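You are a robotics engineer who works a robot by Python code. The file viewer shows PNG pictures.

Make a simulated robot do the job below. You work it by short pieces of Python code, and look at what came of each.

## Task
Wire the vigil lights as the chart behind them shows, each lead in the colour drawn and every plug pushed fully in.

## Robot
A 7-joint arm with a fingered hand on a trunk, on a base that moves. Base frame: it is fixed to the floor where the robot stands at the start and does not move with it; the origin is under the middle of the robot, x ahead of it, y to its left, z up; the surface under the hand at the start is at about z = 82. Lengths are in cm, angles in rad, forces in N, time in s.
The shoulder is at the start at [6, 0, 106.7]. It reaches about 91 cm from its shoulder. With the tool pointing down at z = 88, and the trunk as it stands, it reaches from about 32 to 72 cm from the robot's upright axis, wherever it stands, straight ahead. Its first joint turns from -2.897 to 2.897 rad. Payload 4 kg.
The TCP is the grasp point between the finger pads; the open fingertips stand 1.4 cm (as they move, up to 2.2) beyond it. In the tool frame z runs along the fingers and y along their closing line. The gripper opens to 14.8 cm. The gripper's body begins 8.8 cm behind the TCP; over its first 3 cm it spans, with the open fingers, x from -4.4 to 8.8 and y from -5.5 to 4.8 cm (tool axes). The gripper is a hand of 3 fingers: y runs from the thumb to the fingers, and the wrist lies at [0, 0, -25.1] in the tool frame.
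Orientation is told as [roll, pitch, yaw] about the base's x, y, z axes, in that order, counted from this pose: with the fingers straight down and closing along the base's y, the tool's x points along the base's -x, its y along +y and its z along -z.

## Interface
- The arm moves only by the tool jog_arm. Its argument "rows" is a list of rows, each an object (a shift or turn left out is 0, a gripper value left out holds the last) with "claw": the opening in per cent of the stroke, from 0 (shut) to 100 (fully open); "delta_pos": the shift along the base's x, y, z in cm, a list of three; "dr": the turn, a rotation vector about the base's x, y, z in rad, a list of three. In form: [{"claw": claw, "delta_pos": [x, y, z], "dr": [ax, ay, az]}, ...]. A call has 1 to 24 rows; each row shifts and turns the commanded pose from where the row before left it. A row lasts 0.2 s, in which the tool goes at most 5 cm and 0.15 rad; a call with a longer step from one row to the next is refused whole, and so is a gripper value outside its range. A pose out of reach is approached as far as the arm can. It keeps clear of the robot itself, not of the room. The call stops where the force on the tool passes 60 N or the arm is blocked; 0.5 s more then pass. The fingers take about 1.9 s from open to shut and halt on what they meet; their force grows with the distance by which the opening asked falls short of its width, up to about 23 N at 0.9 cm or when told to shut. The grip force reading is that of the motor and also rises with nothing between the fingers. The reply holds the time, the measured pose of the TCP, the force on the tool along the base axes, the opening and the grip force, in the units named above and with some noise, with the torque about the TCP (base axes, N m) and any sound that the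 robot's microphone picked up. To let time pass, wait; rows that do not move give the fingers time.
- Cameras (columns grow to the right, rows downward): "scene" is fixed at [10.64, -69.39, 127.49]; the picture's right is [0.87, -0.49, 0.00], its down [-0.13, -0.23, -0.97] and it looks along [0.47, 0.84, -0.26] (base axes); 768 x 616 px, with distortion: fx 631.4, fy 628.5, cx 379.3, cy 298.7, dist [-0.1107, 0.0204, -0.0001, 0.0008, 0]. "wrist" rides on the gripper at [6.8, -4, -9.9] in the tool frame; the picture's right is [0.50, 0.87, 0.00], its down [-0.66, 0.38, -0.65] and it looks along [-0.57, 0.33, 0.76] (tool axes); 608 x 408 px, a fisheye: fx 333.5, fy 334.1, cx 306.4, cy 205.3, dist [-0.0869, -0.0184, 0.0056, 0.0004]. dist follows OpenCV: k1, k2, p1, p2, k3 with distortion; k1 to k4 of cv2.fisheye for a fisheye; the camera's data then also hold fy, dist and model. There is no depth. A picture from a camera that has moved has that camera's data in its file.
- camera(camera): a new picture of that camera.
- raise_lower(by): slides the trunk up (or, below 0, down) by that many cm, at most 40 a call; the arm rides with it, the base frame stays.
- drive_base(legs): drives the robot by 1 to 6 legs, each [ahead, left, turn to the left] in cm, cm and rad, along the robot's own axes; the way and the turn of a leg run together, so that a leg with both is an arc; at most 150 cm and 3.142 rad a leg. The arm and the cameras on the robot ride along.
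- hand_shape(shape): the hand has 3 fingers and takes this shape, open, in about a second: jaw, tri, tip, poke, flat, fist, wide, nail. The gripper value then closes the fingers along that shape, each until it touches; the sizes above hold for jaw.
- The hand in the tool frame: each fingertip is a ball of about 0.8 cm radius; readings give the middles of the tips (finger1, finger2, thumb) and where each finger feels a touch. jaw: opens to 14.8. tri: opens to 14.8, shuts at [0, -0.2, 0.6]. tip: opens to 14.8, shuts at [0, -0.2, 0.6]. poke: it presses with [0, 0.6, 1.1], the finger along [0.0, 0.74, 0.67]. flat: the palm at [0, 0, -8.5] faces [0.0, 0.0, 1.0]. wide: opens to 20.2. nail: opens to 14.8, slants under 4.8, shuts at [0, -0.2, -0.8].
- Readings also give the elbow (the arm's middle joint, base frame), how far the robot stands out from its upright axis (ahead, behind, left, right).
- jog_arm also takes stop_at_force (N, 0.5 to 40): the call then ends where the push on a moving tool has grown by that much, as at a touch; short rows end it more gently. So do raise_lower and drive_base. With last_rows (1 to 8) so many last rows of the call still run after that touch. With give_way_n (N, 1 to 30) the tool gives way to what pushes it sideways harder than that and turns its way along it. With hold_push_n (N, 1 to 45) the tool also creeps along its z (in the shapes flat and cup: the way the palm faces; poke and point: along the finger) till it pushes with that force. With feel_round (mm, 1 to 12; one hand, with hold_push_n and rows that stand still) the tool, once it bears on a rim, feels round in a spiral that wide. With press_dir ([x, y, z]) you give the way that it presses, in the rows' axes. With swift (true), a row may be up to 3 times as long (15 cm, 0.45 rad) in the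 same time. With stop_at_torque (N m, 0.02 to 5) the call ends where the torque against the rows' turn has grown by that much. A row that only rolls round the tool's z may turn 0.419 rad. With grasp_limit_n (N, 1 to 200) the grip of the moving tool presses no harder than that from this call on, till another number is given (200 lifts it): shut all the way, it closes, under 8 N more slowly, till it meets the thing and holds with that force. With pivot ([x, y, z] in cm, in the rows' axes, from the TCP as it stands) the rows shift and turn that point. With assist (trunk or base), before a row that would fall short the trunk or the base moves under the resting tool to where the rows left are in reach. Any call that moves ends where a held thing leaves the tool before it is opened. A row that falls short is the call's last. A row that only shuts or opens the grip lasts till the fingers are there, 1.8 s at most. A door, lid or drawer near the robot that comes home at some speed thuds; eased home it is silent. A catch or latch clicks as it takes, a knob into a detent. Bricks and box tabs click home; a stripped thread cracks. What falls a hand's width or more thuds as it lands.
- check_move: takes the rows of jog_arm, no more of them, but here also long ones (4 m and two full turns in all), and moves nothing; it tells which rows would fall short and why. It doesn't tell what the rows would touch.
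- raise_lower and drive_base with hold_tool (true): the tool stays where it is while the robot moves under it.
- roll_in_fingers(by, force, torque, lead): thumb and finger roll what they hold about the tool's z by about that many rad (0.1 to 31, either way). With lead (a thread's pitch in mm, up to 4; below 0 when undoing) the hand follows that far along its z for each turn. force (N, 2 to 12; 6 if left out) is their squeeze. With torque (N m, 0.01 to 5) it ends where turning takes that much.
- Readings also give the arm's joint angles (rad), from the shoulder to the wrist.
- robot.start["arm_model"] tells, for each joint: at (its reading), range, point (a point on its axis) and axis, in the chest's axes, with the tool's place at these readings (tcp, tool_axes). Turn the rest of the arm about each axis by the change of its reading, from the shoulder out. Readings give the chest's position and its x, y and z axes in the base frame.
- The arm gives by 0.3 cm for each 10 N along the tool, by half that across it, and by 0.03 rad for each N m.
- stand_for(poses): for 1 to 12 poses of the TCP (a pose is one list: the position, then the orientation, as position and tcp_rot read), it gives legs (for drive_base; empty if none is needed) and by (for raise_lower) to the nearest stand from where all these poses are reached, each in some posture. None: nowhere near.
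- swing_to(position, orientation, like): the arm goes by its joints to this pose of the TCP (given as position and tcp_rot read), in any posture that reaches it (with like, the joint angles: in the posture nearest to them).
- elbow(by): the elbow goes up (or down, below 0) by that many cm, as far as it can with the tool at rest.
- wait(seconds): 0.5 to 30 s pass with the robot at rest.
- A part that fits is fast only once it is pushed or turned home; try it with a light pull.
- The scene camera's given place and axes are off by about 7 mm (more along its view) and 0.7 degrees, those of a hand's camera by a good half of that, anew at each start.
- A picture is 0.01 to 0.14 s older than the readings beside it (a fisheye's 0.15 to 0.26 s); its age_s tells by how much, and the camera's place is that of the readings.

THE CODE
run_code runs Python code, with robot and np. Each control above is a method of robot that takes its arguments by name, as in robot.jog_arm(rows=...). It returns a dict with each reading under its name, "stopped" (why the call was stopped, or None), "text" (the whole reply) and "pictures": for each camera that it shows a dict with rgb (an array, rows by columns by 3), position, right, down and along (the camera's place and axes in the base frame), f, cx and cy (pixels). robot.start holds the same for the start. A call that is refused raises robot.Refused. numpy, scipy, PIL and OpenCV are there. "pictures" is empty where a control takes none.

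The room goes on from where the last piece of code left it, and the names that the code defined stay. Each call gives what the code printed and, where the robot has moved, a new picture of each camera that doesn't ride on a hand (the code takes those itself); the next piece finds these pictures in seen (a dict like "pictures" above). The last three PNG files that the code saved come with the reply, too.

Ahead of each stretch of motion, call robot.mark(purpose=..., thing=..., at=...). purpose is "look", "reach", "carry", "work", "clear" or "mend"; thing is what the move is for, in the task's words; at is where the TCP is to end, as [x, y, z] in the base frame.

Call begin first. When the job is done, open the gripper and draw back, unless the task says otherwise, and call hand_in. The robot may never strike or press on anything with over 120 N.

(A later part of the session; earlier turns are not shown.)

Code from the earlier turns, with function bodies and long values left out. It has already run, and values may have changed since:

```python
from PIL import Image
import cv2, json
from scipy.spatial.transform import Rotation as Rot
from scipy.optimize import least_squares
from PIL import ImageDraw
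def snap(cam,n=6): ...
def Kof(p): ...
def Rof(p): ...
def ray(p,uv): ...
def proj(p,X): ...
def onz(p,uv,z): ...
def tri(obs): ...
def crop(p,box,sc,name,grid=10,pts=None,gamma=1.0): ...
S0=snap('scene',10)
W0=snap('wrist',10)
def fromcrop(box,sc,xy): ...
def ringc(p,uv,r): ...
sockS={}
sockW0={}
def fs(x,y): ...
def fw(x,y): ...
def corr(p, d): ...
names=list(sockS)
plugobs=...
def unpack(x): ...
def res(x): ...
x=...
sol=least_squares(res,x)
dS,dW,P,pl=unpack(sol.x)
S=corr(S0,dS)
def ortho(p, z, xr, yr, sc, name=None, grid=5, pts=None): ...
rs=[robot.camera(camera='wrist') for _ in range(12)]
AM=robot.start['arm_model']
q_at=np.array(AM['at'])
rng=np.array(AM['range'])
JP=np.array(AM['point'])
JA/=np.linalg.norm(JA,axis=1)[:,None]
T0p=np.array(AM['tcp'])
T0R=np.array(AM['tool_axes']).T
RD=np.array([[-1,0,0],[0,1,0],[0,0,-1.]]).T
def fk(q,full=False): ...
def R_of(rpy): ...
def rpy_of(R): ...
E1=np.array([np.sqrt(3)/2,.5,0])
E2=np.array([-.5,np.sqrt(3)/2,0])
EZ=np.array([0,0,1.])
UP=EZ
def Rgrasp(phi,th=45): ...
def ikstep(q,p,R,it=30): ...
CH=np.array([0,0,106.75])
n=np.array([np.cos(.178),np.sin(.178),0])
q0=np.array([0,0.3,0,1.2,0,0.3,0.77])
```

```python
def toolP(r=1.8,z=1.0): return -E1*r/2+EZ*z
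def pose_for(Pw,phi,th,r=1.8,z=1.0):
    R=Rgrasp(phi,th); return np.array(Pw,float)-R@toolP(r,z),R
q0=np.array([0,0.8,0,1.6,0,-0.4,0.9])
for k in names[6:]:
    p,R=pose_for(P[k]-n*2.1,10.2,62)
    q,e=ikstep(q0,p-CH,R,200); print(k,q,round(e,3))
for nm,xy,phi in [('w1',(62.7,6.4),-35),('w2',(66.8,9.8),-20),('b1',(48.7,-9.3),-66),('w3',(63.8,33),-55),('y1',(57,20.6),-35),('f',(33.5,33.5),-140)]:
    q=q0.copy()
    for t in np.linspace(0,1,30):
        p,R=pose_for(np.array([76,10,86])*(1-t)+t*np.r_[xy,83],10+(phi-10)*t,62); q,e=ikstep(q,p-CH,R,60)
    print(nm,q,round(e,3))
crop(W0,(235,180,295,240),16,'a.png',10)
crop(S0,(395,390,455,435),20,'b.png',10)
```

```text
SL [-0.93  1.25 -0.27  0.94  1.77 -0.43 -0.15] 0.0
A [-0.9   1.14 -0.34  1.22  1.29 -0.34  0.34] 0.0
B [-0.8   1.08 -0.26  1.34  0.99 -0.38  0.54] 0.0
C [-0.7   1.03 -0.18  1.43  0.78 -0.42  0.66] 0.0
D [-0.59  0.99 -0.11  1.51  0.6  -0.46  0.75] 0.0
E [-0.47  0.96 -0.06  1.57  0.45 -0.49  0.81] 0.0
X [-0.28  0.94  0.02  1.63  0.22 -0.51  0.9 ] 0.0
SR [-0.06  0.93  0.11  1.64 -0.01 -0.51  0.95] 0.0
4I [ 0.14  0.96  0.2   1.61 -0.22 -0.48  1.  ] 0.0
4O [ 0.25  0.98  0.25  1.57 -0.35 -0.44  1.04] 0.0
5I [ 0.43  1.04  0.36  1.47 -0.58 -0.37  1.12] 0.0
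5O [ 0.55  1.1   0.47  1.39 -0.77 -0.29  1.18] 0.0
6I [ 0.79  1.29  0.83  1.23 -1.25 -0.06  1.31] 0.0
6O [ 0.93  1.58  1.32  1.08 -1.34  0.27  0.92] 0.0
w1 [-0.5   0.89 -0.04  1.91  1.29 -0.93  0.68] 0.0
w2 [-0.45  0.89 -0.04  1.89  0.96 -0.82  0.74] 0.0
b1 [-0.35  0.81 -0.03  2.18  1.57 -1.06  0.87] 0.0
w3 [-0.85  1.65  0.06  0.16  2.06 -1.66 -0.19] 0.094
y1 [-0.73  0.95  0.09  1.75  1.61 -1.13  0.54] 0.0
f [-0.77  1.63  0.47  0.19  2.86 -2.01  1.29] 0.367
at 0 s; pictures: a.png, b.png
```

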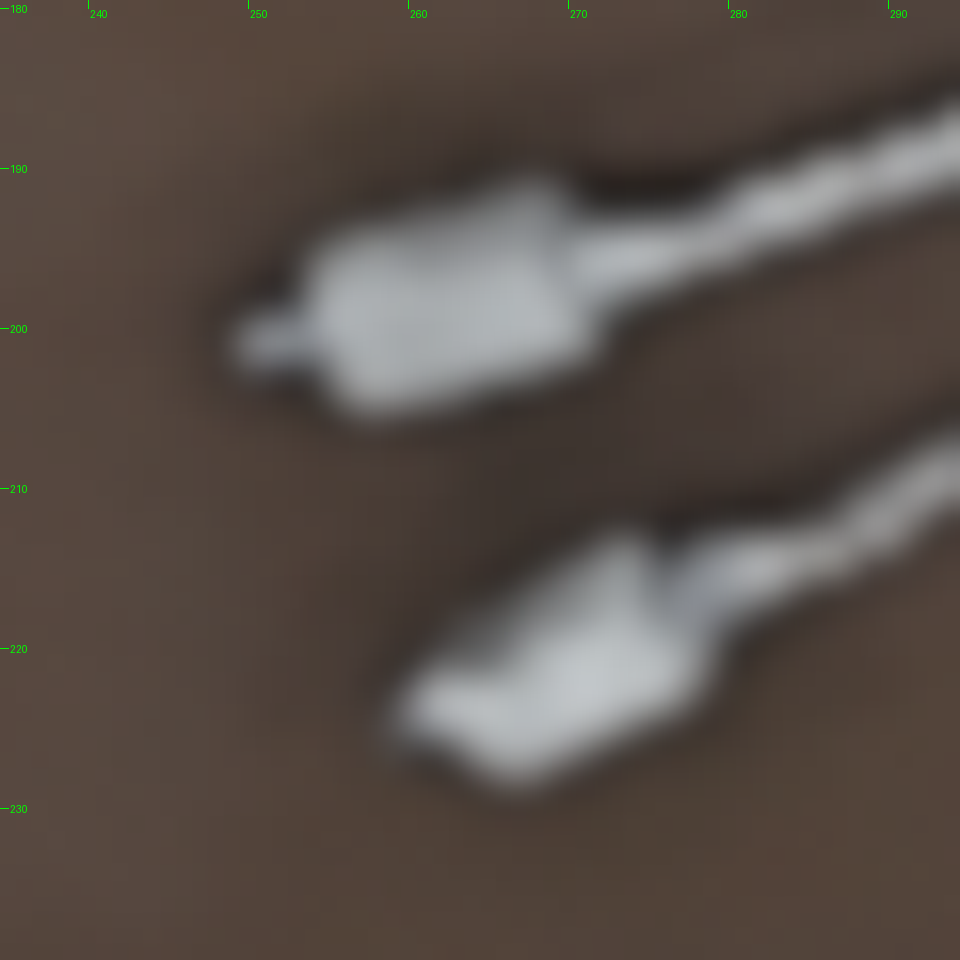

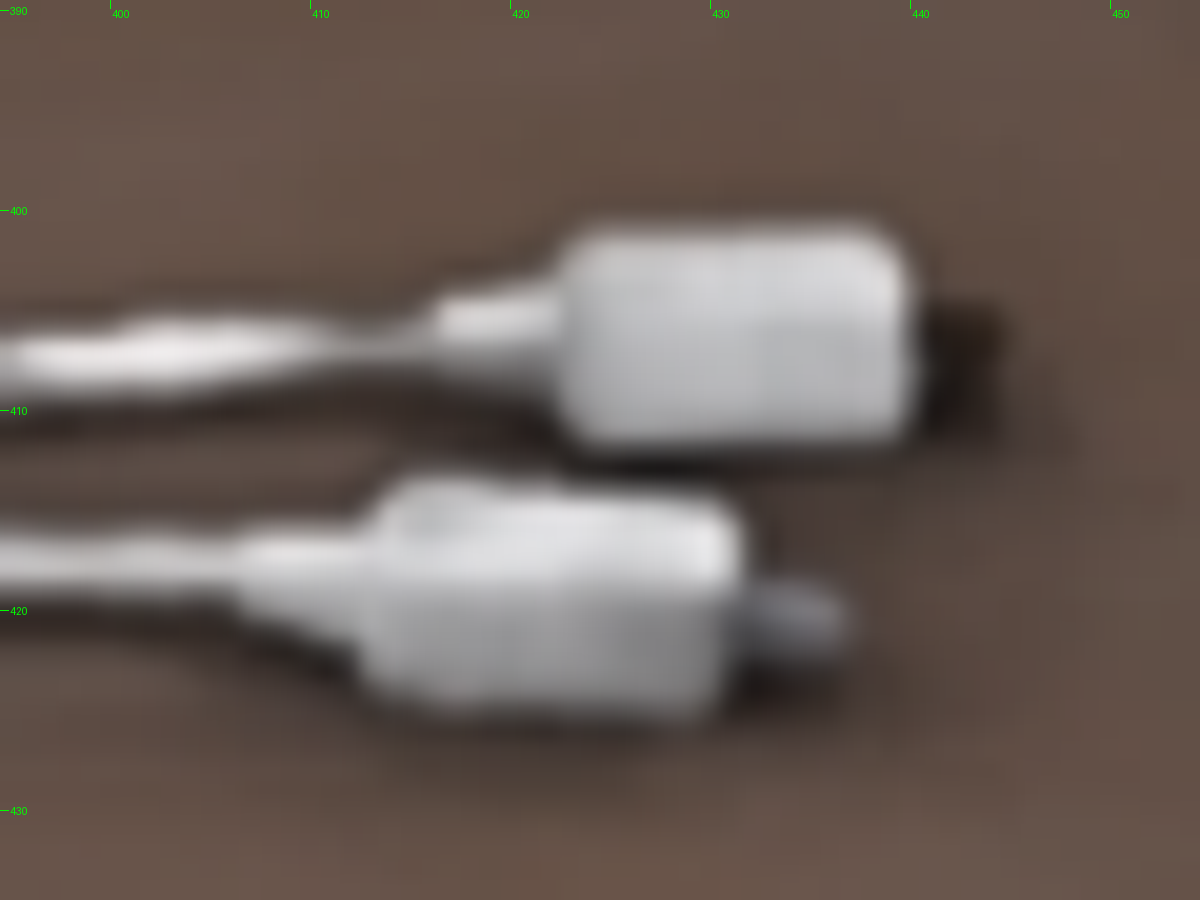

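```python
MOUNT_R=R_of(robot.start['tcp_rot']).T@Rof(W0).T   # camera axes in tool
LOG=[];VIEWS=[dict(W=W0,r=robot.start,tag='start')]
def show(r):
    global last
    last=r; LOG.append(r)
    print('t',r['clock'],'stop',r['stopped'],'pos',r['position'],'rot',r['tcp_rot'],'F',r['contact_force'],'T',r['torque'],'w',r['width'],'g',r['grasp_force'])
    print('   tips',r['fingertips'],'q',r['joint angles'])
    ex={k:v for k,v in r.items() if k not in robot.start and k not in('pictures','text')}
    if ex: print('   ',ex)
    return r
def look(tag,n=4):
    W=snap('wrist',n); VIEWS.append(dict(W=W,r=last,tag=tag)); return W
def az(phi): return np.array([np.cos(np.radians(phi)),np.sin(np.radians(phi)),0])
w1=np.array([61.8,6.2,82.6])
p,R=pose_for(w1-az(-35)*5+UP*11,-35,58)
qh,e=ikstep(np.array([-.5,.8,-.04,1.9,1.2,-.9,.7]),p-CH,R,200); print(qh,e,p)
qs=np.array(robot.start['joint angles'])
for t in np.linspace(0,1,7): print(fk(qs*(1-t)+qh*t)[0]+CH)
robot.mark(purpose='reach',thing='first plug of the white lead for 6 OUT',at=[61.5,6.5,83.7])
r=show(robot.swing_to(position=p.tolist(),orientation=rpy_of(R).tolist(),like=qh.tolist()))
print(r['text'])
W=look('pre w1'); print({k:v for k,v in W.items() if k!='rgb'})
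Image.fromarray(W['rgb']).resize((1824,1224),Image.BICUBIC).save('a.png')
```

```text
[-0.55  0.53  0.01  2.06  1.56 -0.9   0.39] 8.01331564689403e-06 [57.4   9.28 94.89]
[ 35.65  -1.03 114.79]
[ 45.39   7.36 111.87]
[ 53.36  14.25 110.36]
[ 59.45  17.74 108.12]
[ 62.78  17.51 103.97]
[62.22 14.24 98.76]
[57.4   9.28 94.89]
t 3.0 stop None pos [57.41, 9.26, 94.81] rot [0.674, 0.824, -2.924] F [-0.5, -0.7, -0.1] T [-0.01, -0.01, 0.02] w 14.78 g 0.1
   tips [[7.04, 4.1, 0.61], [-7.06, 4.08, 0.64], [0.03, -8.24, 0.63]] q [-0.546, 0.532, 0.019, 2.061, 1.56, -0.906, 0.386]
clock: 3.0
position: [57.41, 9.26, 94.81]
tcp_rot: [0.674, 0.824, -2.924]
contact_force: [-0.5, -0.7, -0.1]
torque: [-0.01, -0.01, 0.02]
width: 14.78
grasp_force: 0.1
shape: jaw
fingertips: [[7.04, 4.1, 0.61], [-7.06, 4.08, 0.64], [0.03, -8.24, 0.63]]
joint angles: [-0.546, 0.532, 0.019, 2.061, 1.56, -0.906, 0.386]
elbow: [23.06, 10.57, 134.0]
trunk travel left (down, up): [-50.2, 8.8]
robot x, y, heading: [0.24, 0.11, 0.005]
stands out: [62.7, 28.5, 34.2, 26.1]
chest position: [0.08, 0.01, 106.82]
chest axes: [[1.0, 0.0, -0.0001], [0.0, 1.0, -0.0001], [0.0001, 0.0001, 1.0]]
{'position': array([ 56.16,  18.4 , 103.29]), 'right': array([ 0.09, -0.67,  0.73]), 'down': array([-0.99, -0.1 ,  0.03]), 'along': array([ 0.06, -0.73, -0.68]), 'f': 333.5, 'cx': 306.4, 'cy': 205.3, 'fy': 334.1, 'dist': array([-0.09, -0.02,  0.01,  0.  ]), 'model': 'fisheye', 'age_s': 0.172}
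at 3 s; pictures: scene, a.png
```

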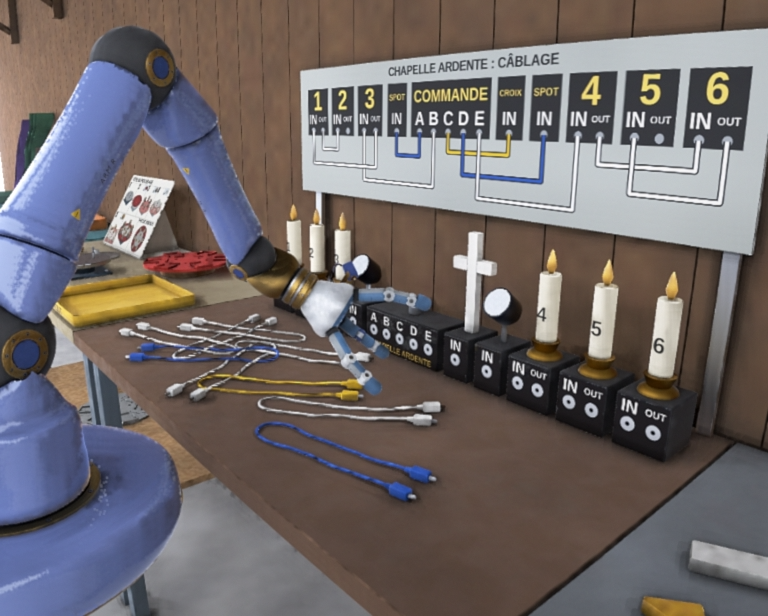

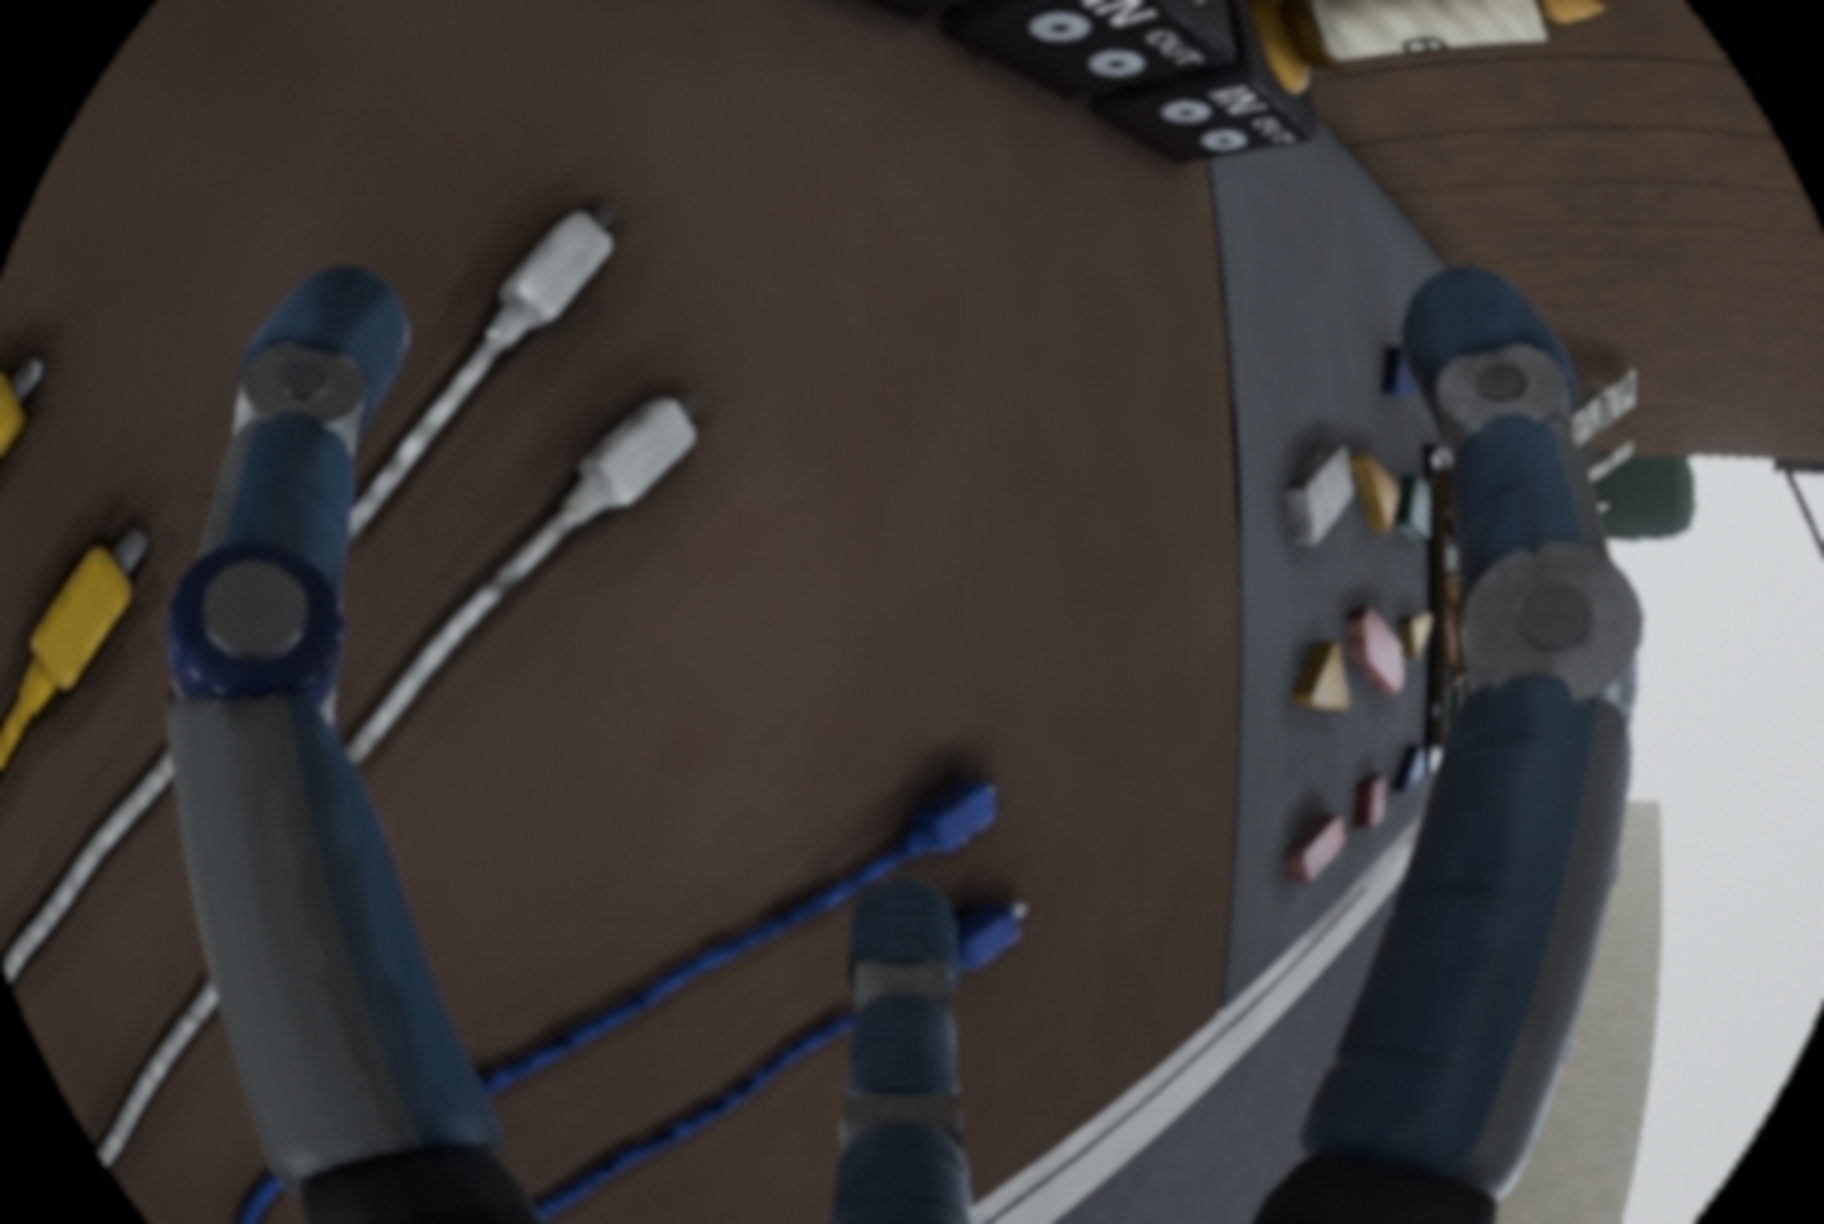

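```python
from scipy import ndimage as ni
from scipy.spatial import ConvexHull
DIM=np.array([2.8,1.4,1.4]);RHO=.2
_s=np.array([[np.cos(a)*np.cos(b),np.sin(a)*np.cos(b),np.sin(b)] for a in np.arange(0,6.28,np.pi/8) for b in np.linspace(-1.5708,1.5708,9)])
_c=np.array([[i,j,k] for i in(-1,1) for j in(-1,1) for k in(-1,1)])
def bodypts(dim=None):
    dim=DIM if dim is None else dim
    return ((_c*(dim/2-RHO))[:,None]+_s[None]*RHO).reshape(-1,3)
def cylpts(x0,x1,r0,r1):
    a=np.arange(0,6.28,np.pi/8); return np.r_[np.c_[np.full(16,x0),r0*np.cos(a),r0*np.sin(a)],np.c_[np.full(16,x1),r1*np.cos(a),r1*np.sin(a)]]
PINL=1.0
def pinpts(): return cylpts(DIM[0]/2,DIM[0]/2+PINL,.275,.275)
def bootpts(): return cylpts(-DIM[0]/2,-DIM[0]/2-1.0,.45,.35)
def Rplug(yaw,pitch=0,roll=0): return Rot.from_euler('ZYX',[yaw,-pitch,roll],degrees=True).as_matrix()
def hull(uv): return uv[ConvexHull(uv).vertices]
def chan(p,col):
    a=p['rgb'].astype(float)
    if col=='w': return a.min(2)
    if col=='b': return a[...,2]-a[...,0]
    if col=='y': return (a[...,0]+a[...,1])/2-a[...,2]*.7
def inside(poly,uv,m): 
    pl=poly.astype(np.float32).reshape(-1,1,2); return np.array([cv2.pointPolygonTest(pl,(float(u),float(v)),True)>-m for u,v in uv])
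def edges(p,c,R,col,srch=4,occl=(),dim=None):
    B=bodypts(dim); uv=proj(p,B@R.T+c); H=uv[ConvexHull(uv).vertices]; G=chan(p,col)
    seg=np.roll(H,-1,0)-H; ln=np.linalg.norm(seg,axis=1); cum=np.r_[0,np.cumsum(ln)]
    s=np.arange(0,cum[-1],max(1.,cum[-1]/90)); i=np.searchsorted(cum,s,side='right')-1
    pt=H[i]+seg[i]*((s-cum[i])/ln[i])[:,None]; nn=np.c_[seg[i,1],-seg[i,0]]/ln[i][:,None]
    ok=np.ones(len(pt),bool)
    for poly in [hull(proj(p,bootpts()@R.T+c)),hull(proj(p,pinpts()@R.T+c))]+list(occl): ok&=~inside(poly,pt+nn*1.,1.5)
    t=np.arange(-srch,srch+.01,.25); q=pt[:,None]+nn[:,None]*t[None,:,None]
    v=ni.map_coordinates(G,[q[...,1],q[...,0]],order=3,mode='nearest'); g=-np.gradient(ni.gaussian_filter1d(v,2,axis=1),axis=1)*4
    j=g.argmax(1); gm=g.max(1); ok&=(j>0)&(j<len(t)-1)&(gm>3)
    return (pt+nn*t[j][:,None])[ok],nn[ok]
def edgeres(p,c,R,E,dim=None):
    uv=proj(p,bodypts(dim)@R.T+c); return (uv@E[1].T).max(0)-(E[0]*E[1]).sum(1)
def overlay(p,plugs,name,pad=25,sc=None,E=(),extra=(),gamma=.8):
    allp=np.concatenate([proj(p,np.r_[bodypts(),pinpts(),bootpts()]@R.T+c) for c,R in plugs])
    box=tuple(int(v) for v in np.r_[allp.min(0)-pad,allp.max(0)+pad]); sc=sc or min(20,900/max(box[2]-box[0],box[3]-box[1]))
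    im=crop(p,box,sc,'/tmp/_t.png',20,gamma=gamma); d=ImageDraw.Draw(im); f=lambda uv:[((u+.5-box[0])*sc,(v+.5-box[1])*sc) for u,v in uv]
    for c,R in plugs:
        for B in (bodypts(),pinpts(),bootpts()):
            h=f(hull(proj(p,B@R.T+c))); d.line(h+h[:1],fill=(255,60,60))
    for e in E:
        for x_,y_ in f(e[0]): d.ellipse([x_-1.5,y_-1.5,x_+1.5,y_+1.5],fill=(0,255,0))
    for poly in extra:
        h=f(poly); d.line(h+h[:1],fill=(0,255,255))
    if name: im.save(name)
    return im
def hcat(ims,name):
    im=Image.new('RGB',(sum(i.width for i in ims),max(i.height for i in ims)));x_=0
    for i in ims: im.paste(i,(x_,0));x_+=i.width
    im.save(name)
def fitflat(p,xy,yaw,col,zc,its=(5,3,2,2),occl=(),freez=False):
    x=np.r_[xy,yaw,zc]
    for s in its:
        E=edges(p,np.r_[x[:2],x[3]],Rplug(x[2]),col,s,occl)
        so=least_squares(lambda y:np.r_[edgeres(p,np.r_[y[:2],y[3]],Rplug(y[2]),E),(y[3]-zc)*(1 if freez else 300)],x,loss='soft_l1',f_scale=.4); x=so.x
    return x,E,np.sqrt(np.mean(so.fun**2))
W1=VIEWS[1]['W']
g3=lambda x,y: fromcrop((0,0),3,(x,y))
VIEWS[0]['sock']=sockW0
VIEWS[1]['sock']={k:ringc(W1,g3(*xy),7) for k,xy in {'5O':(1116,63),'6I':(1186,111),'6O':(1224,140)}.items()}
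ims=[]
for uv,yaw,col in [(g3(640,455),-35,'w'),(g3(557,268),-25,'w'),(g3(958,818),-66,'b'),(g3(80,615),-35,'y')]:
    Wc=corr(W1,dW); x,E,rms=fitflat(Wc,onz(Wc,uv,82.7)[0,:2],yaw,col,82.7); print(x,rms)
    ims.append(overlay(Wc,[(np.r_[x[:2],x[3]],Rplug(x[2]))],None,pad=10,sc=7,E=[E]))
hcat(ims,'a.png')
print(VIEWS[1]['sock'],proj(corr(W1,dW),[P[k] for k in VIEWS[1]['sock']]))
for V in VIEWS:
    r=V['r'];R=R_of(r['tcp_rot']);pf,Rf=fk(np.array(r['joint angles']))
    print((R.T@(V['W']['position']-r['position'])),Rf.T@(V['W']['position']-pf-r['chest position']),np.degrees(Rot.from_matrix(Rof(V['W'])@R@MOUNT_R).as_rotvec()),np.degrees(Rot.from_matrix(Rof(V['W'])@Rf@MOUNT_R).as_rotvec()))
```

```text
[ 60.84   6.55 -37.41  82.7 ] 0.6939551157283096
[ 64.78   9.73 -27.63  82.7 ] 0.3821463616273236
[ 51.62  -6.63 -65.83  82.7 ] 0.5530548451208163
[ 55.37  20.31 -39.02  82.7 ] 0.2840605749923336
{'5O': array([371.92,  20.62]), '6I': array([395.05,  36.73]), '6O': array([407.73,  46.19])} [[370.92   8.69]
 [393.88  25.52]
 [406.48  35.41]]
[ 6.89 -3.83 -9.79] [ 6.83 -3.9  -9.7 ] [0. 0. 0.] [0.07 0.09 0.04]
[ 6.73 -3.93 -9.81] [ 6.5  -4.   -9.76] [ 0.02 -0.09 -0.02] [ 0.07 -0.09  0.08]
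at 3 s; pictures: _t.png, a.png
```

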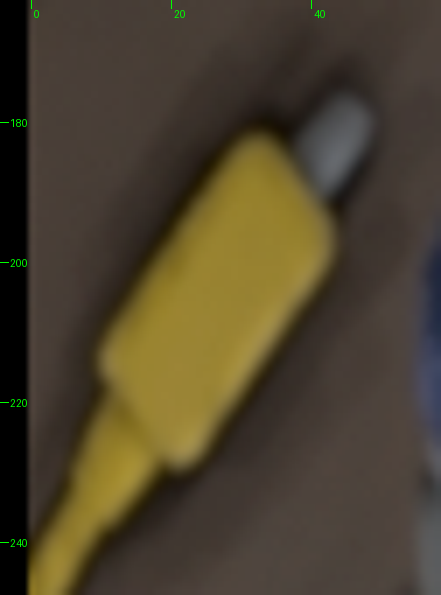

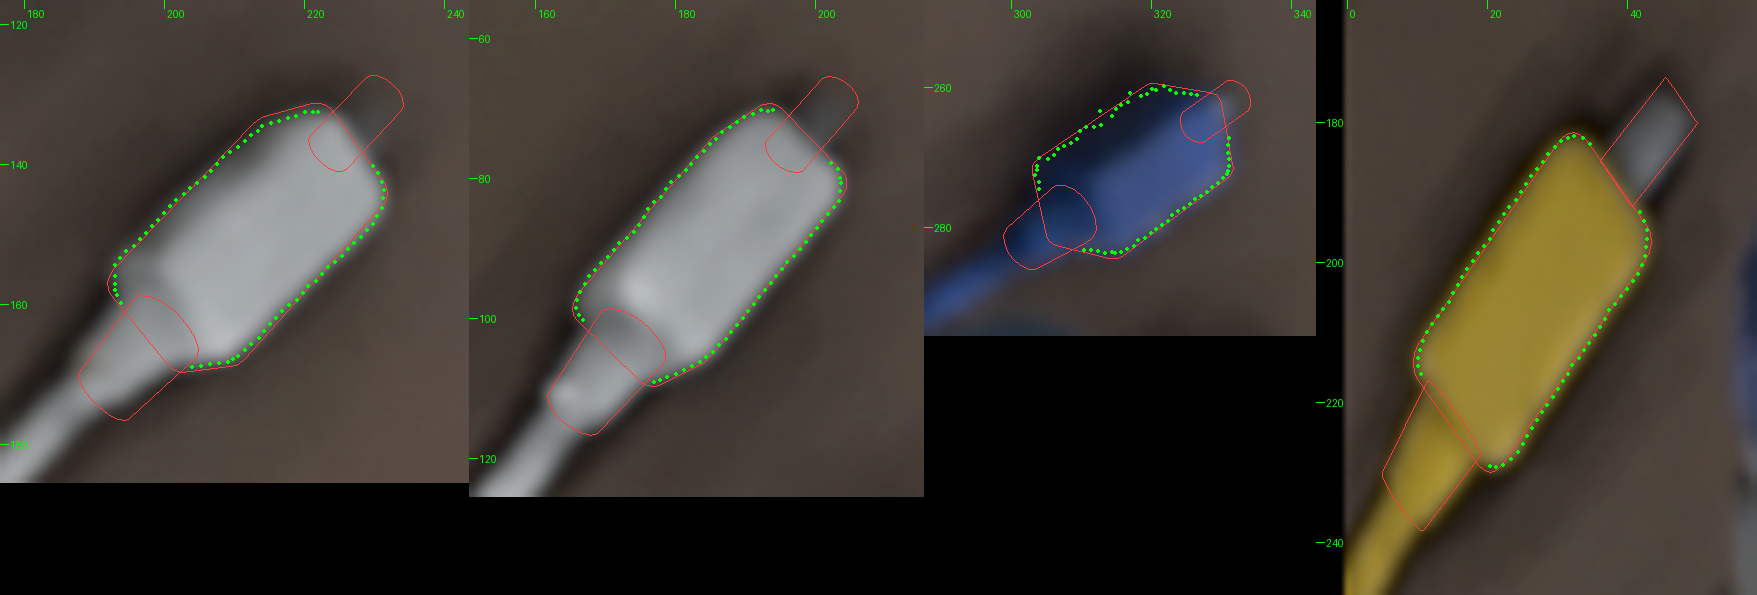

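```python
crop(W0,(40,70,160,250),6,'a.png',10); crop(W0,(450,70,570,250),6,'b.png',10); crop(W0,(260,280,345,408),8,'c.png',10)
```

```text
at 3 s; pictures: a.png, b.png, c.png
```

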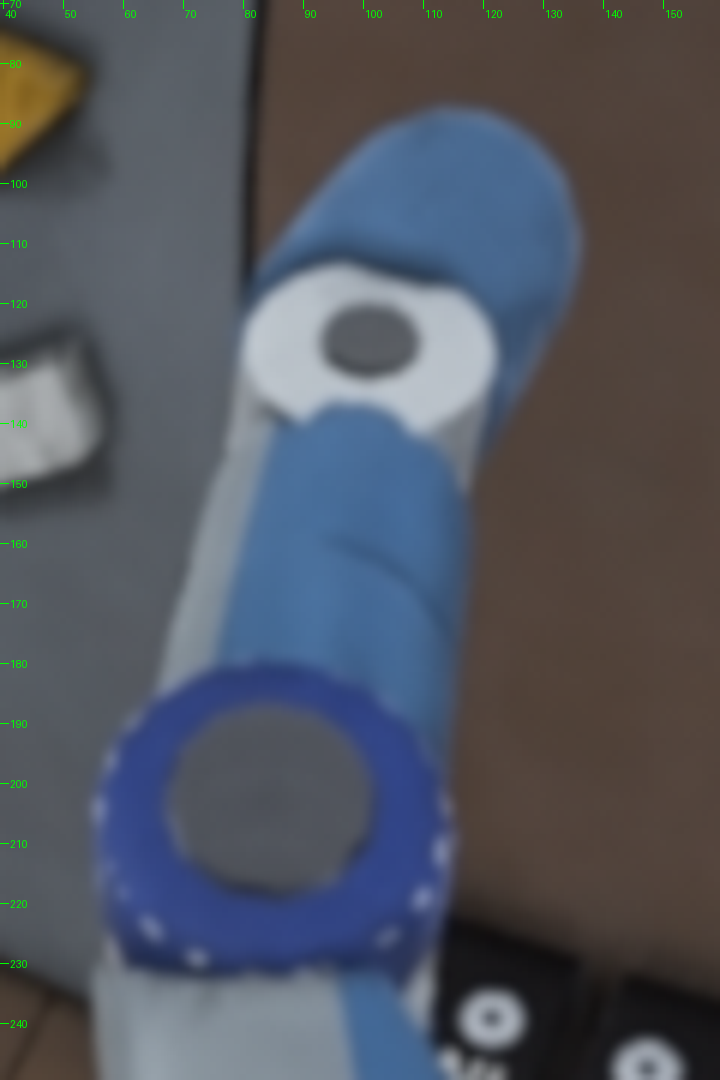

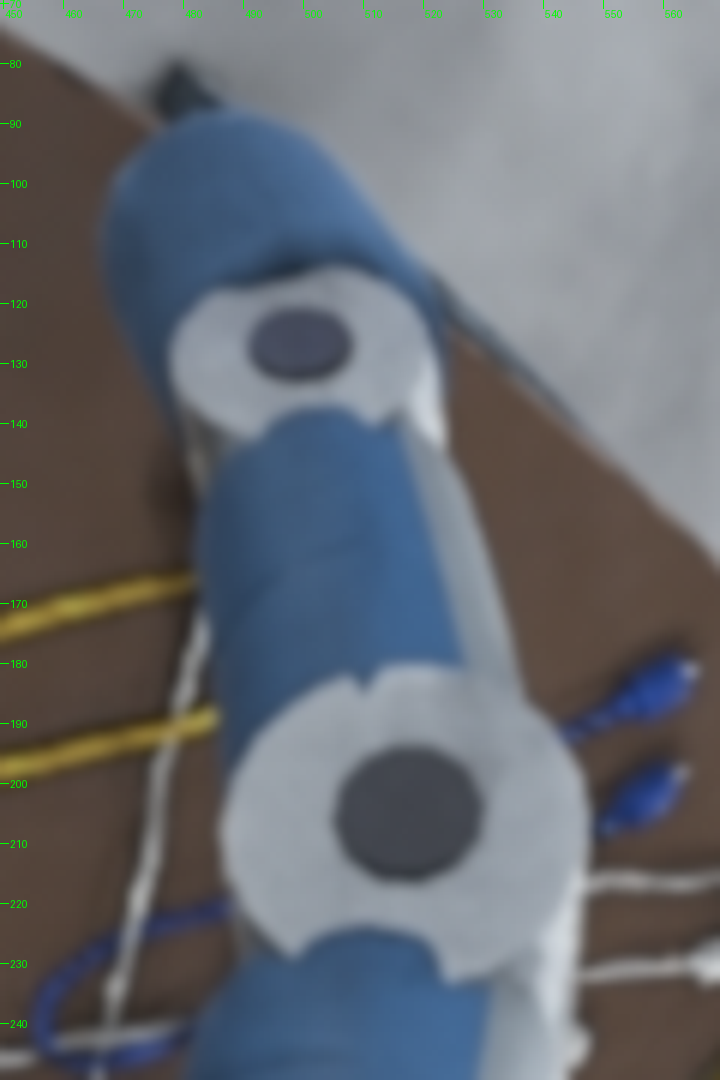

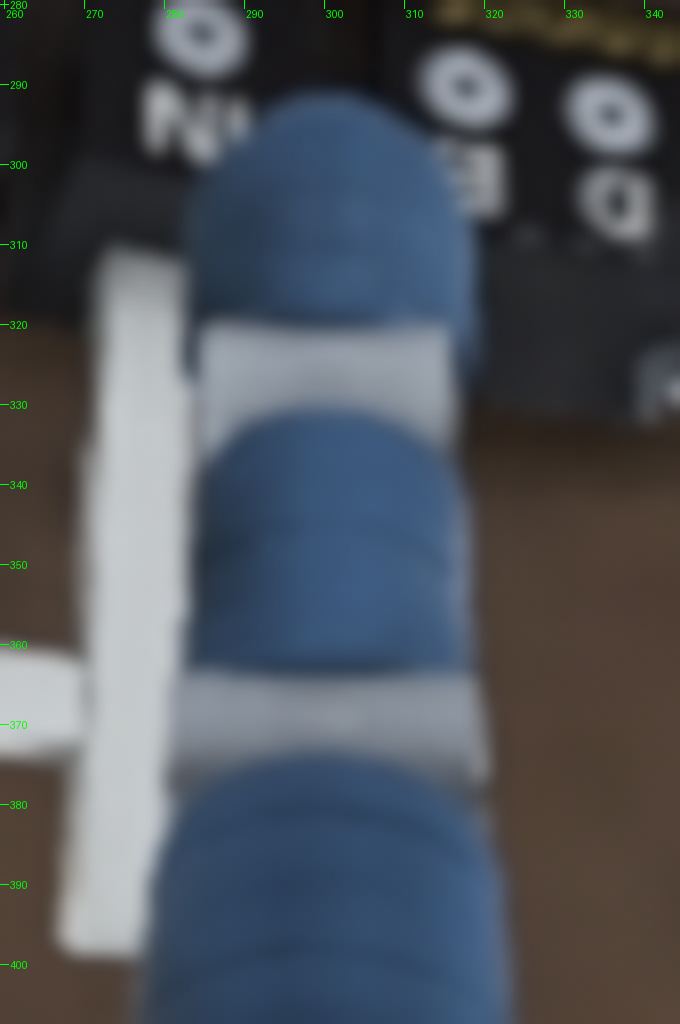

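```python
MC0=np.array([6.84,-3.95,-9.87])
def toolpose(W):
    R=Rof(W).T@MOUNT_R.T; return W['position']-R@MC0,R
def toolcam(dW):
    q=dict(W0); q['position']=MC0; q['right'],q['down'],q['along']=MOUNT_R.T; return corr(q,dW)
CD=np.array([np.sqrt(3)/2,-.5,0]);CN=np.array([.5,np.sqrt(3)/2,0])
def mirror(X): return X-2*CN*(X@CN)
def ballres(c,tips,obs):
    return []
def handres(dW,h):
    c=toolcam(dW); r=[]
    # distal joint discs (thumb / finger1), mirror images
    X=h[:3]; r+=list((proj(c,X)[0]-[101.0,126.2])/.4)+list((proj(c,mirror(X))[0]-[499.6,126.9])/.4)
    r+=list((X-[1.0,-8.15,-1.2])/np.array([.1,.15,.3]))
    for uv,dist in [((300.8,305),19.),((300.4,370),15.5),((300.0,400),13.5)]:
        r.append((c['position']+ray(c,uv)[0]*dist)@CN/.03)
    # tip ellipsoids: top (v) and inner (u) extremes
    ra,rb,rc=h[3:6]; r+=list((h[3:6]-[1.05,.85,.8])/np.array([.06,.06,.04]))
    for tip,ex in [([0.03,-8.24,.63],((1,-1,87.2),(0,1,136.3))),([7.04,4.1,.61],((1,-1,87.6),(0,-1,466.3))),([-7.06,4.08,.64],((1,-1,290.8),(0,-1,282.4),(0,1,319.4)))]:
        tip=np.array(tip);er=np.r_[tip[:2],0]/np.linalg.norm(tip[:2]);et=np.cross(EZ,er)
        uv=proj(c,tip+_f[:,:1]*ra*et+_f[:,1:2]*rb*er+_f[:,2:]*rc*EZ)
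        for ax,sg,val in ex: r.append((sg*(sg*uv[:,ax]).max()-val)/.7)
    return r
_i=np.arange(1500)+.5;_f=np.c_[np.cos(_i*2.39996)*np.sqrt(1-(1-2*_i/1500)**2),np.sin(_i*2.39996)*np.sqrt(1-(1-2*_i/1500)**2),1-2*_i/1500]
PL={'w1':(-37,'w'),'w2':(-27,'w'),'b1':(-66,'b'),'b2':(-66,'b'),'y1':(-39,'y'),'y2':(-35,'y'),'w3':(-55,'w'),'w4':(-55,'w')}
po={o[0]:o for o in plugobs}
EO=[] # (view idx or -1, plug, edges)
for k,(yaw,col) in PL.items():
    for vi,pp,uv in [(-1,corr(S0,dS),po[k][1]),(0,corr(W0,dW),po[k][2])]:
        x,E,rms=fitflat(pp,onz(pp,uv,82.7)[0,:2],yaw,col,82.7,its=(3,2,2)); EO.append((vi,k,E))
for k,uv in [('w1',g3(640,455)),('w2',g3(557,268)),('b2',g3(958,818)),('y1',g3(80,615))]:
    pp=corr(W1,dW); x,E,rms=fitflat(pp,onz(pp,uv,82.7)[0,:2],PL[k][0],PL[k][1],82.7); EO.append((1,k,E))
BA=dict(dS=dS,dW=dW,h=np.array([1,-8.15,-1.2,1.05,.85,.8]),line=np.array([81.,.178,86.]),ys=np.array([P[k][1] for k in names]),zt=np.array([82.]),dim=DIM.copy(),pl=np.array([[*onz(corr(W0,dW),po[k][2],82.7)[0,:2],PL[k][0]] for k in PL]).ravel(),dv=np.zeros(0))
EXTRA=[]
def socks(B): return {k:np.array([B['line'][0]-np.tan(B['line'][1])*y,y,B['line'][2]]) for k,y in zip(names,B['ys'])}
def runBA(verbose=True):
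    global BA,dS,dW,P,ZT,n,lat
    used=sorted({e[0] for e in EO if e[0]>=0}|{i for i,V in enumerate(VIEWS) if V.get('sock')})
    BA['dv']=np.zeros(6*len(used)); keys=list(BA); sz=np.cumsum([0]+[len(BA[k]) for k in keys]); pk=list(PL)
    un=lambda x:{k:x[sz[i]:sz[i+1]] for i,k in enumerate(keys)}
    def res(x,parts=False):
        B=un(x); Pk=socks(B); cams={-1:corr(S0,B['dS'])}; o={}
        for j,i in enumerate(used): cams[i]=corr(corr(VIEWS[i]['W'],B['dv'][6*j:6*j+6]),B['dW'])
        o['sS']=(proj(cams[-1],[Pk[k] for k in names])-np.array([sockS[k] for k in names])).ravel()/.15
        for i in used:
            s=VIEWS[i].get('sock')
            if s: o['s%d'%i]=(proj(cams[i],[Pk[k] for k in s])-np.array(list(s.values()))).ravel()/.25
        for vi,k,E in EO:
            y=B['pl'].reshape(-1,3)[pk.index(k)]
            o['e%d%s'%(vi,k)]=edgeres(cams[vi],np.r_[y[:2],B['zt'][0]+B['dim'][2]/2],Rplug(y[2]),E,B['dim'])/1.5
        o['hand']=np.array(handres(B['dW'],B['h']))
        o['pr']=np.r_[B['dS']/np.array([.4,.4,.7,.008,.008,.008]),B['dW']/np.array([.25,.25,.4,.005,.005,.005]),(B['zt']-82)/.5,(B['dim'][1]-B['dim'][2])/.02]
        o['dv']=B['dv']/np.tile([.03,.03,.03,.0007,.0007,.0007],len(used))
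        for f in EXTRA: o[f.__name__]=np.atleast_1d(f(B))
        return o if parts else np.concatenate(list(o.values()))
    so=least_squares(res,np.concatenate([BA[k] for k in keys]),loss='soft_l1',f_scale=2.,x_scale='jac',max_nfev=25)
    BA=un(so.x); sd=un(np.sqrt(np.diag(np.linalg.pinv(so.jac.T@so.jac)))); dS=BA['dS'];dW=BA['dW'];P=socks(BA);ZT=BA['zt'][0]
    n=np.array([np.cos(BA['line'][1]),np.sin(BA['line'][1]),0]);lat=np.cross(UP,n)
    if verbose:
        print({k:round(float(np.sqrt(np.mean(v**2))),2) for k,v in res(so.x,True).items()})
        print('dS',dS[:3],np.degrees(dS[3:]),'dW',dW[:3],np.degrees(dW[3:]),'sd',sd['dW'][:3],np.degrees(sd['dW'][3:]))
        print('line',BA['line'],np.degrees(BA['line'][1]),sd['line'],'zt',ZT,sd['zt'],'dim',BA['dim'],'h',BA['h'])
        print('gaps',np.linalg.norm(np.diff([P[k] for k in names],axis=0),axis=1))
runBA(); print(dict(zip(PL,BA['pl'].reshape(-1,3))))
```

```text
{'sS': 0.11, 's0': 0.16, 's1': 0.3, 'e-1w1': 0.15, 'e0w1': 0.22, 'e-1w2': 0.11, 'e0w2': 0.26, 'e-1b1': 0.16, 'e0b1': 0.15, 'e-1b2': 0.12, 'e0b2': 0.17, 'e-1y1': 0.26, 'e0y1': 0.27, 'e-1y2': 0.2, 'e0y2': 0.14, 'e-1w3': 0.11, 'e0w3': 0.28, 'e-1w4': 0.12, 'e0w4': 0.27, 'e1w1': 0.26, 'e1w2': 0.14, 'e1b2': 0.22, 'e1y1': 0.4, 'hand': 1.07, 'pr': 1.18, 'dv': 0.21}
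dS [-0.65 -0.07  1.84] [-0.5   0.66 -0.12] dW [ 0.18 -0.4  -0.12] [ 0.27  0.41 -0.18] sd [0.02 0.04 0.07] [0.08 0.08 0.06]
line [79.71  0.18 86.03] 10.584293238844973 [0.1 0.  0.1] zt 82.08525812057407 [0.09] dim [2.71 1.34 1.33] h [ 0.9  -7.73 -1.67  1.07  0.84  0.81]
gaps [4.03 5.96 3.94 5.95 3.96 6.96 6.94 3.98 3.96 3.98 3.97 6.96 7.44 6.67 3.97 5.96 3.98 5.97 3.98]
{'w1': array([ 61.39,   6.34, -38.96]), 'w2': array([ 65.31,   9.54, -26.19]), 'b1': array([ 47.85,  -9.08, -66.01]), 'b2': array([ 52.27,  -6.88, -65.6 ]), 'y1': array([ 55.85,  20.04, -43.05]), 'y2': array([ 58.83,  24.02, -34.62]), 'w3': array([ 62.43,  32.48, -56.87]), 'w4': array([ 66.58,  35.2 , -56.54])}
at 3 s; pictures: none, as the robot has not moved
```

```python
CUR=dict(p=p.copy(),R=R.copy(),claw=100.)   # commanded pose
CUR['p'],CUR['R']=pose_for(w1-az(-35)*5+UP*11,-35,58)
def mkrows(p0,R0,way,claw=None,vmax=3.5,wmax=.13,nmin=1,nmax=24):
    """smooth path through waypoints [(p,R),...] (corners rounded), eased"""
    ps=[np.array(p0,float)]+[np.array(w[0],float) for w in way];Rs=[R0]+[w[1] for w in way]
    dense=[];dR=[]
    for i in range(len(way)):
        rv=Rot.from_matrix(Rs[i+1]@Rs[i].T).as_rotvec(); L=max(np.linalg.norm(ps[i+1]-ps[i])/vmax,np.linalg.norm(rv)/wmax,.05); m=max(2,int(L*20))
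        for t in np.arange(m)/m: dense.append(ps[i]+(ps[i+1]-ps[i])*t);dR.append(Rot.from_rotvec(rv*t).as_matrix()@Rs[i])
    dense.append(ps[-1]);dR.append(Rs[-1]);dense=np.array(dense);dR=np.array(dR)
    if len(way)>1:
        k=12
        def sm(a):
            e=np.concatenate([2*a[0]-a[k*3:0:-1],a,2*a[-1]-a[-2:-k*3-2:-1]]) if len(a)>k*3+2 else None
            return a if e is None else ni.gaussian_filter1d(e,k*.8,axis=0)[k*3:-k*3]
        dense=sm(dense);dR=sm(dR);u,_,vt=np.linalg.svd(dR);dR=u@vt
    ro=Rot.from_matrix(dR)
    c=np.r_[0,np.cumsum(np.maximum(np.linalg.norm(np.diff(dense,axis=0),axis=1)/vmax,(ro[1:]*ro[:-1].inv()).magnitude()/wmax)+1e-9)]
    N=max(nmin,int(np.ceil(c[-1]+1.2)) if c[-1]>1 else 1)
    wts=np.ones(N)
    if N>=3: wts[0]=.55;wts[-1]=.4
    if N>=6: wts[-2]=.8
    s=np.r_[0,np.cumsum(wts)]/wts.sum()*c[-1]
    from scipy.spatial.transform import Slerp
    pp=np.array([np.interp(s,c,dense[:,j]) for j in range(3)]).T; rr=Slerp(c,ro)(np.clip(s,0,c[-1]))
    rows=[dict(delta_pos=(pp[i+1]-pp[i]).tolist(),dr=(rr[i+1]*rr[i].inv()).as_rotvec().tolist()) for i in range(N)]
    if claw is not None:
        for r_ in rows: r_['claw']=float(claw)
    return rows
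def go(way,claw=None,vmax=3.5,wmax=.13,nmin=1,**kw):
    rows=mkrows(CUR['p'],CUR['R'],way,claw,vmax,wmax,nmin)
    for i in range(0,len(rows),24):
        r=robot.jog_arm(rows=rows[i:i+24],**kw)
        if r['stopped']: break
    show(r)
    if r['stopped']: CUR['p']=np.array(r['position']);CUR['R']=R_of(r['tcp_rot']); print(r['text'].split('clock')[0])
    else: CUR['p']=np.array(way[-1][0],float);CUR['R']=way[-1][1]
    if claw is not None: CUR['claw']=claw
    return r
def cam(W): return corr(W,dW)
def where(W):
    p,R=toolpose(W); print('tool(cam)',p,'minus cmd',p-CUR['p'],'minus reading',p-last['position'],'rot err',np.degrees(Rot.from_matrix(R@CUR['R'].T).as_rotvec())); return p,R
c=BA['pl'].reshape(-1,3)[0]; a=az(c[2])
Pg=np.r_[c[:2],ZT+1.0]-a*.7
r=go([pose_for(Pg-a*1.5+UP*3.2,c[2],62)],claw=20,nmin=8)
W=look('hover w1'); where(W); print(r['pictures'].keys())
Image.fromarray(W['rgb']).resize((1824,1224),Image.BICUBIC).save('a.png')
Sx=snap('scene',5); crop(Sx,(320,310,460,440),10,'b.png',10)
```

```text
t 5.1 stop None pos [59.42, 7.98, 87.54] rot [0.755, 0.868, -2.934] F [0.3, 0.0, 0.3] T [0.0, -0.01, 0.01] w 3.76 g 9.9
   tips [[2.1, 1.22, 0.57], [-2.1, 1.24, 0.59], [0.01, -2.83, 0.56]] q [-0.562, 0.791, -0.021, 1.957, 1.464, -0.977, 0.602]
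    {"joints allow a turn about the tool's z of": [2.443, -3.491]}
tool(cam) [59.35  8.03 87.5 ] minus cmd [ 0.03  0.01 -0.05] minus reading [-0.07  0.05 -0.04] rot err [ 0.    0.13 -0.03]
dict_keys([])
at 5 s; pictures: scene, a.png, b.png
```

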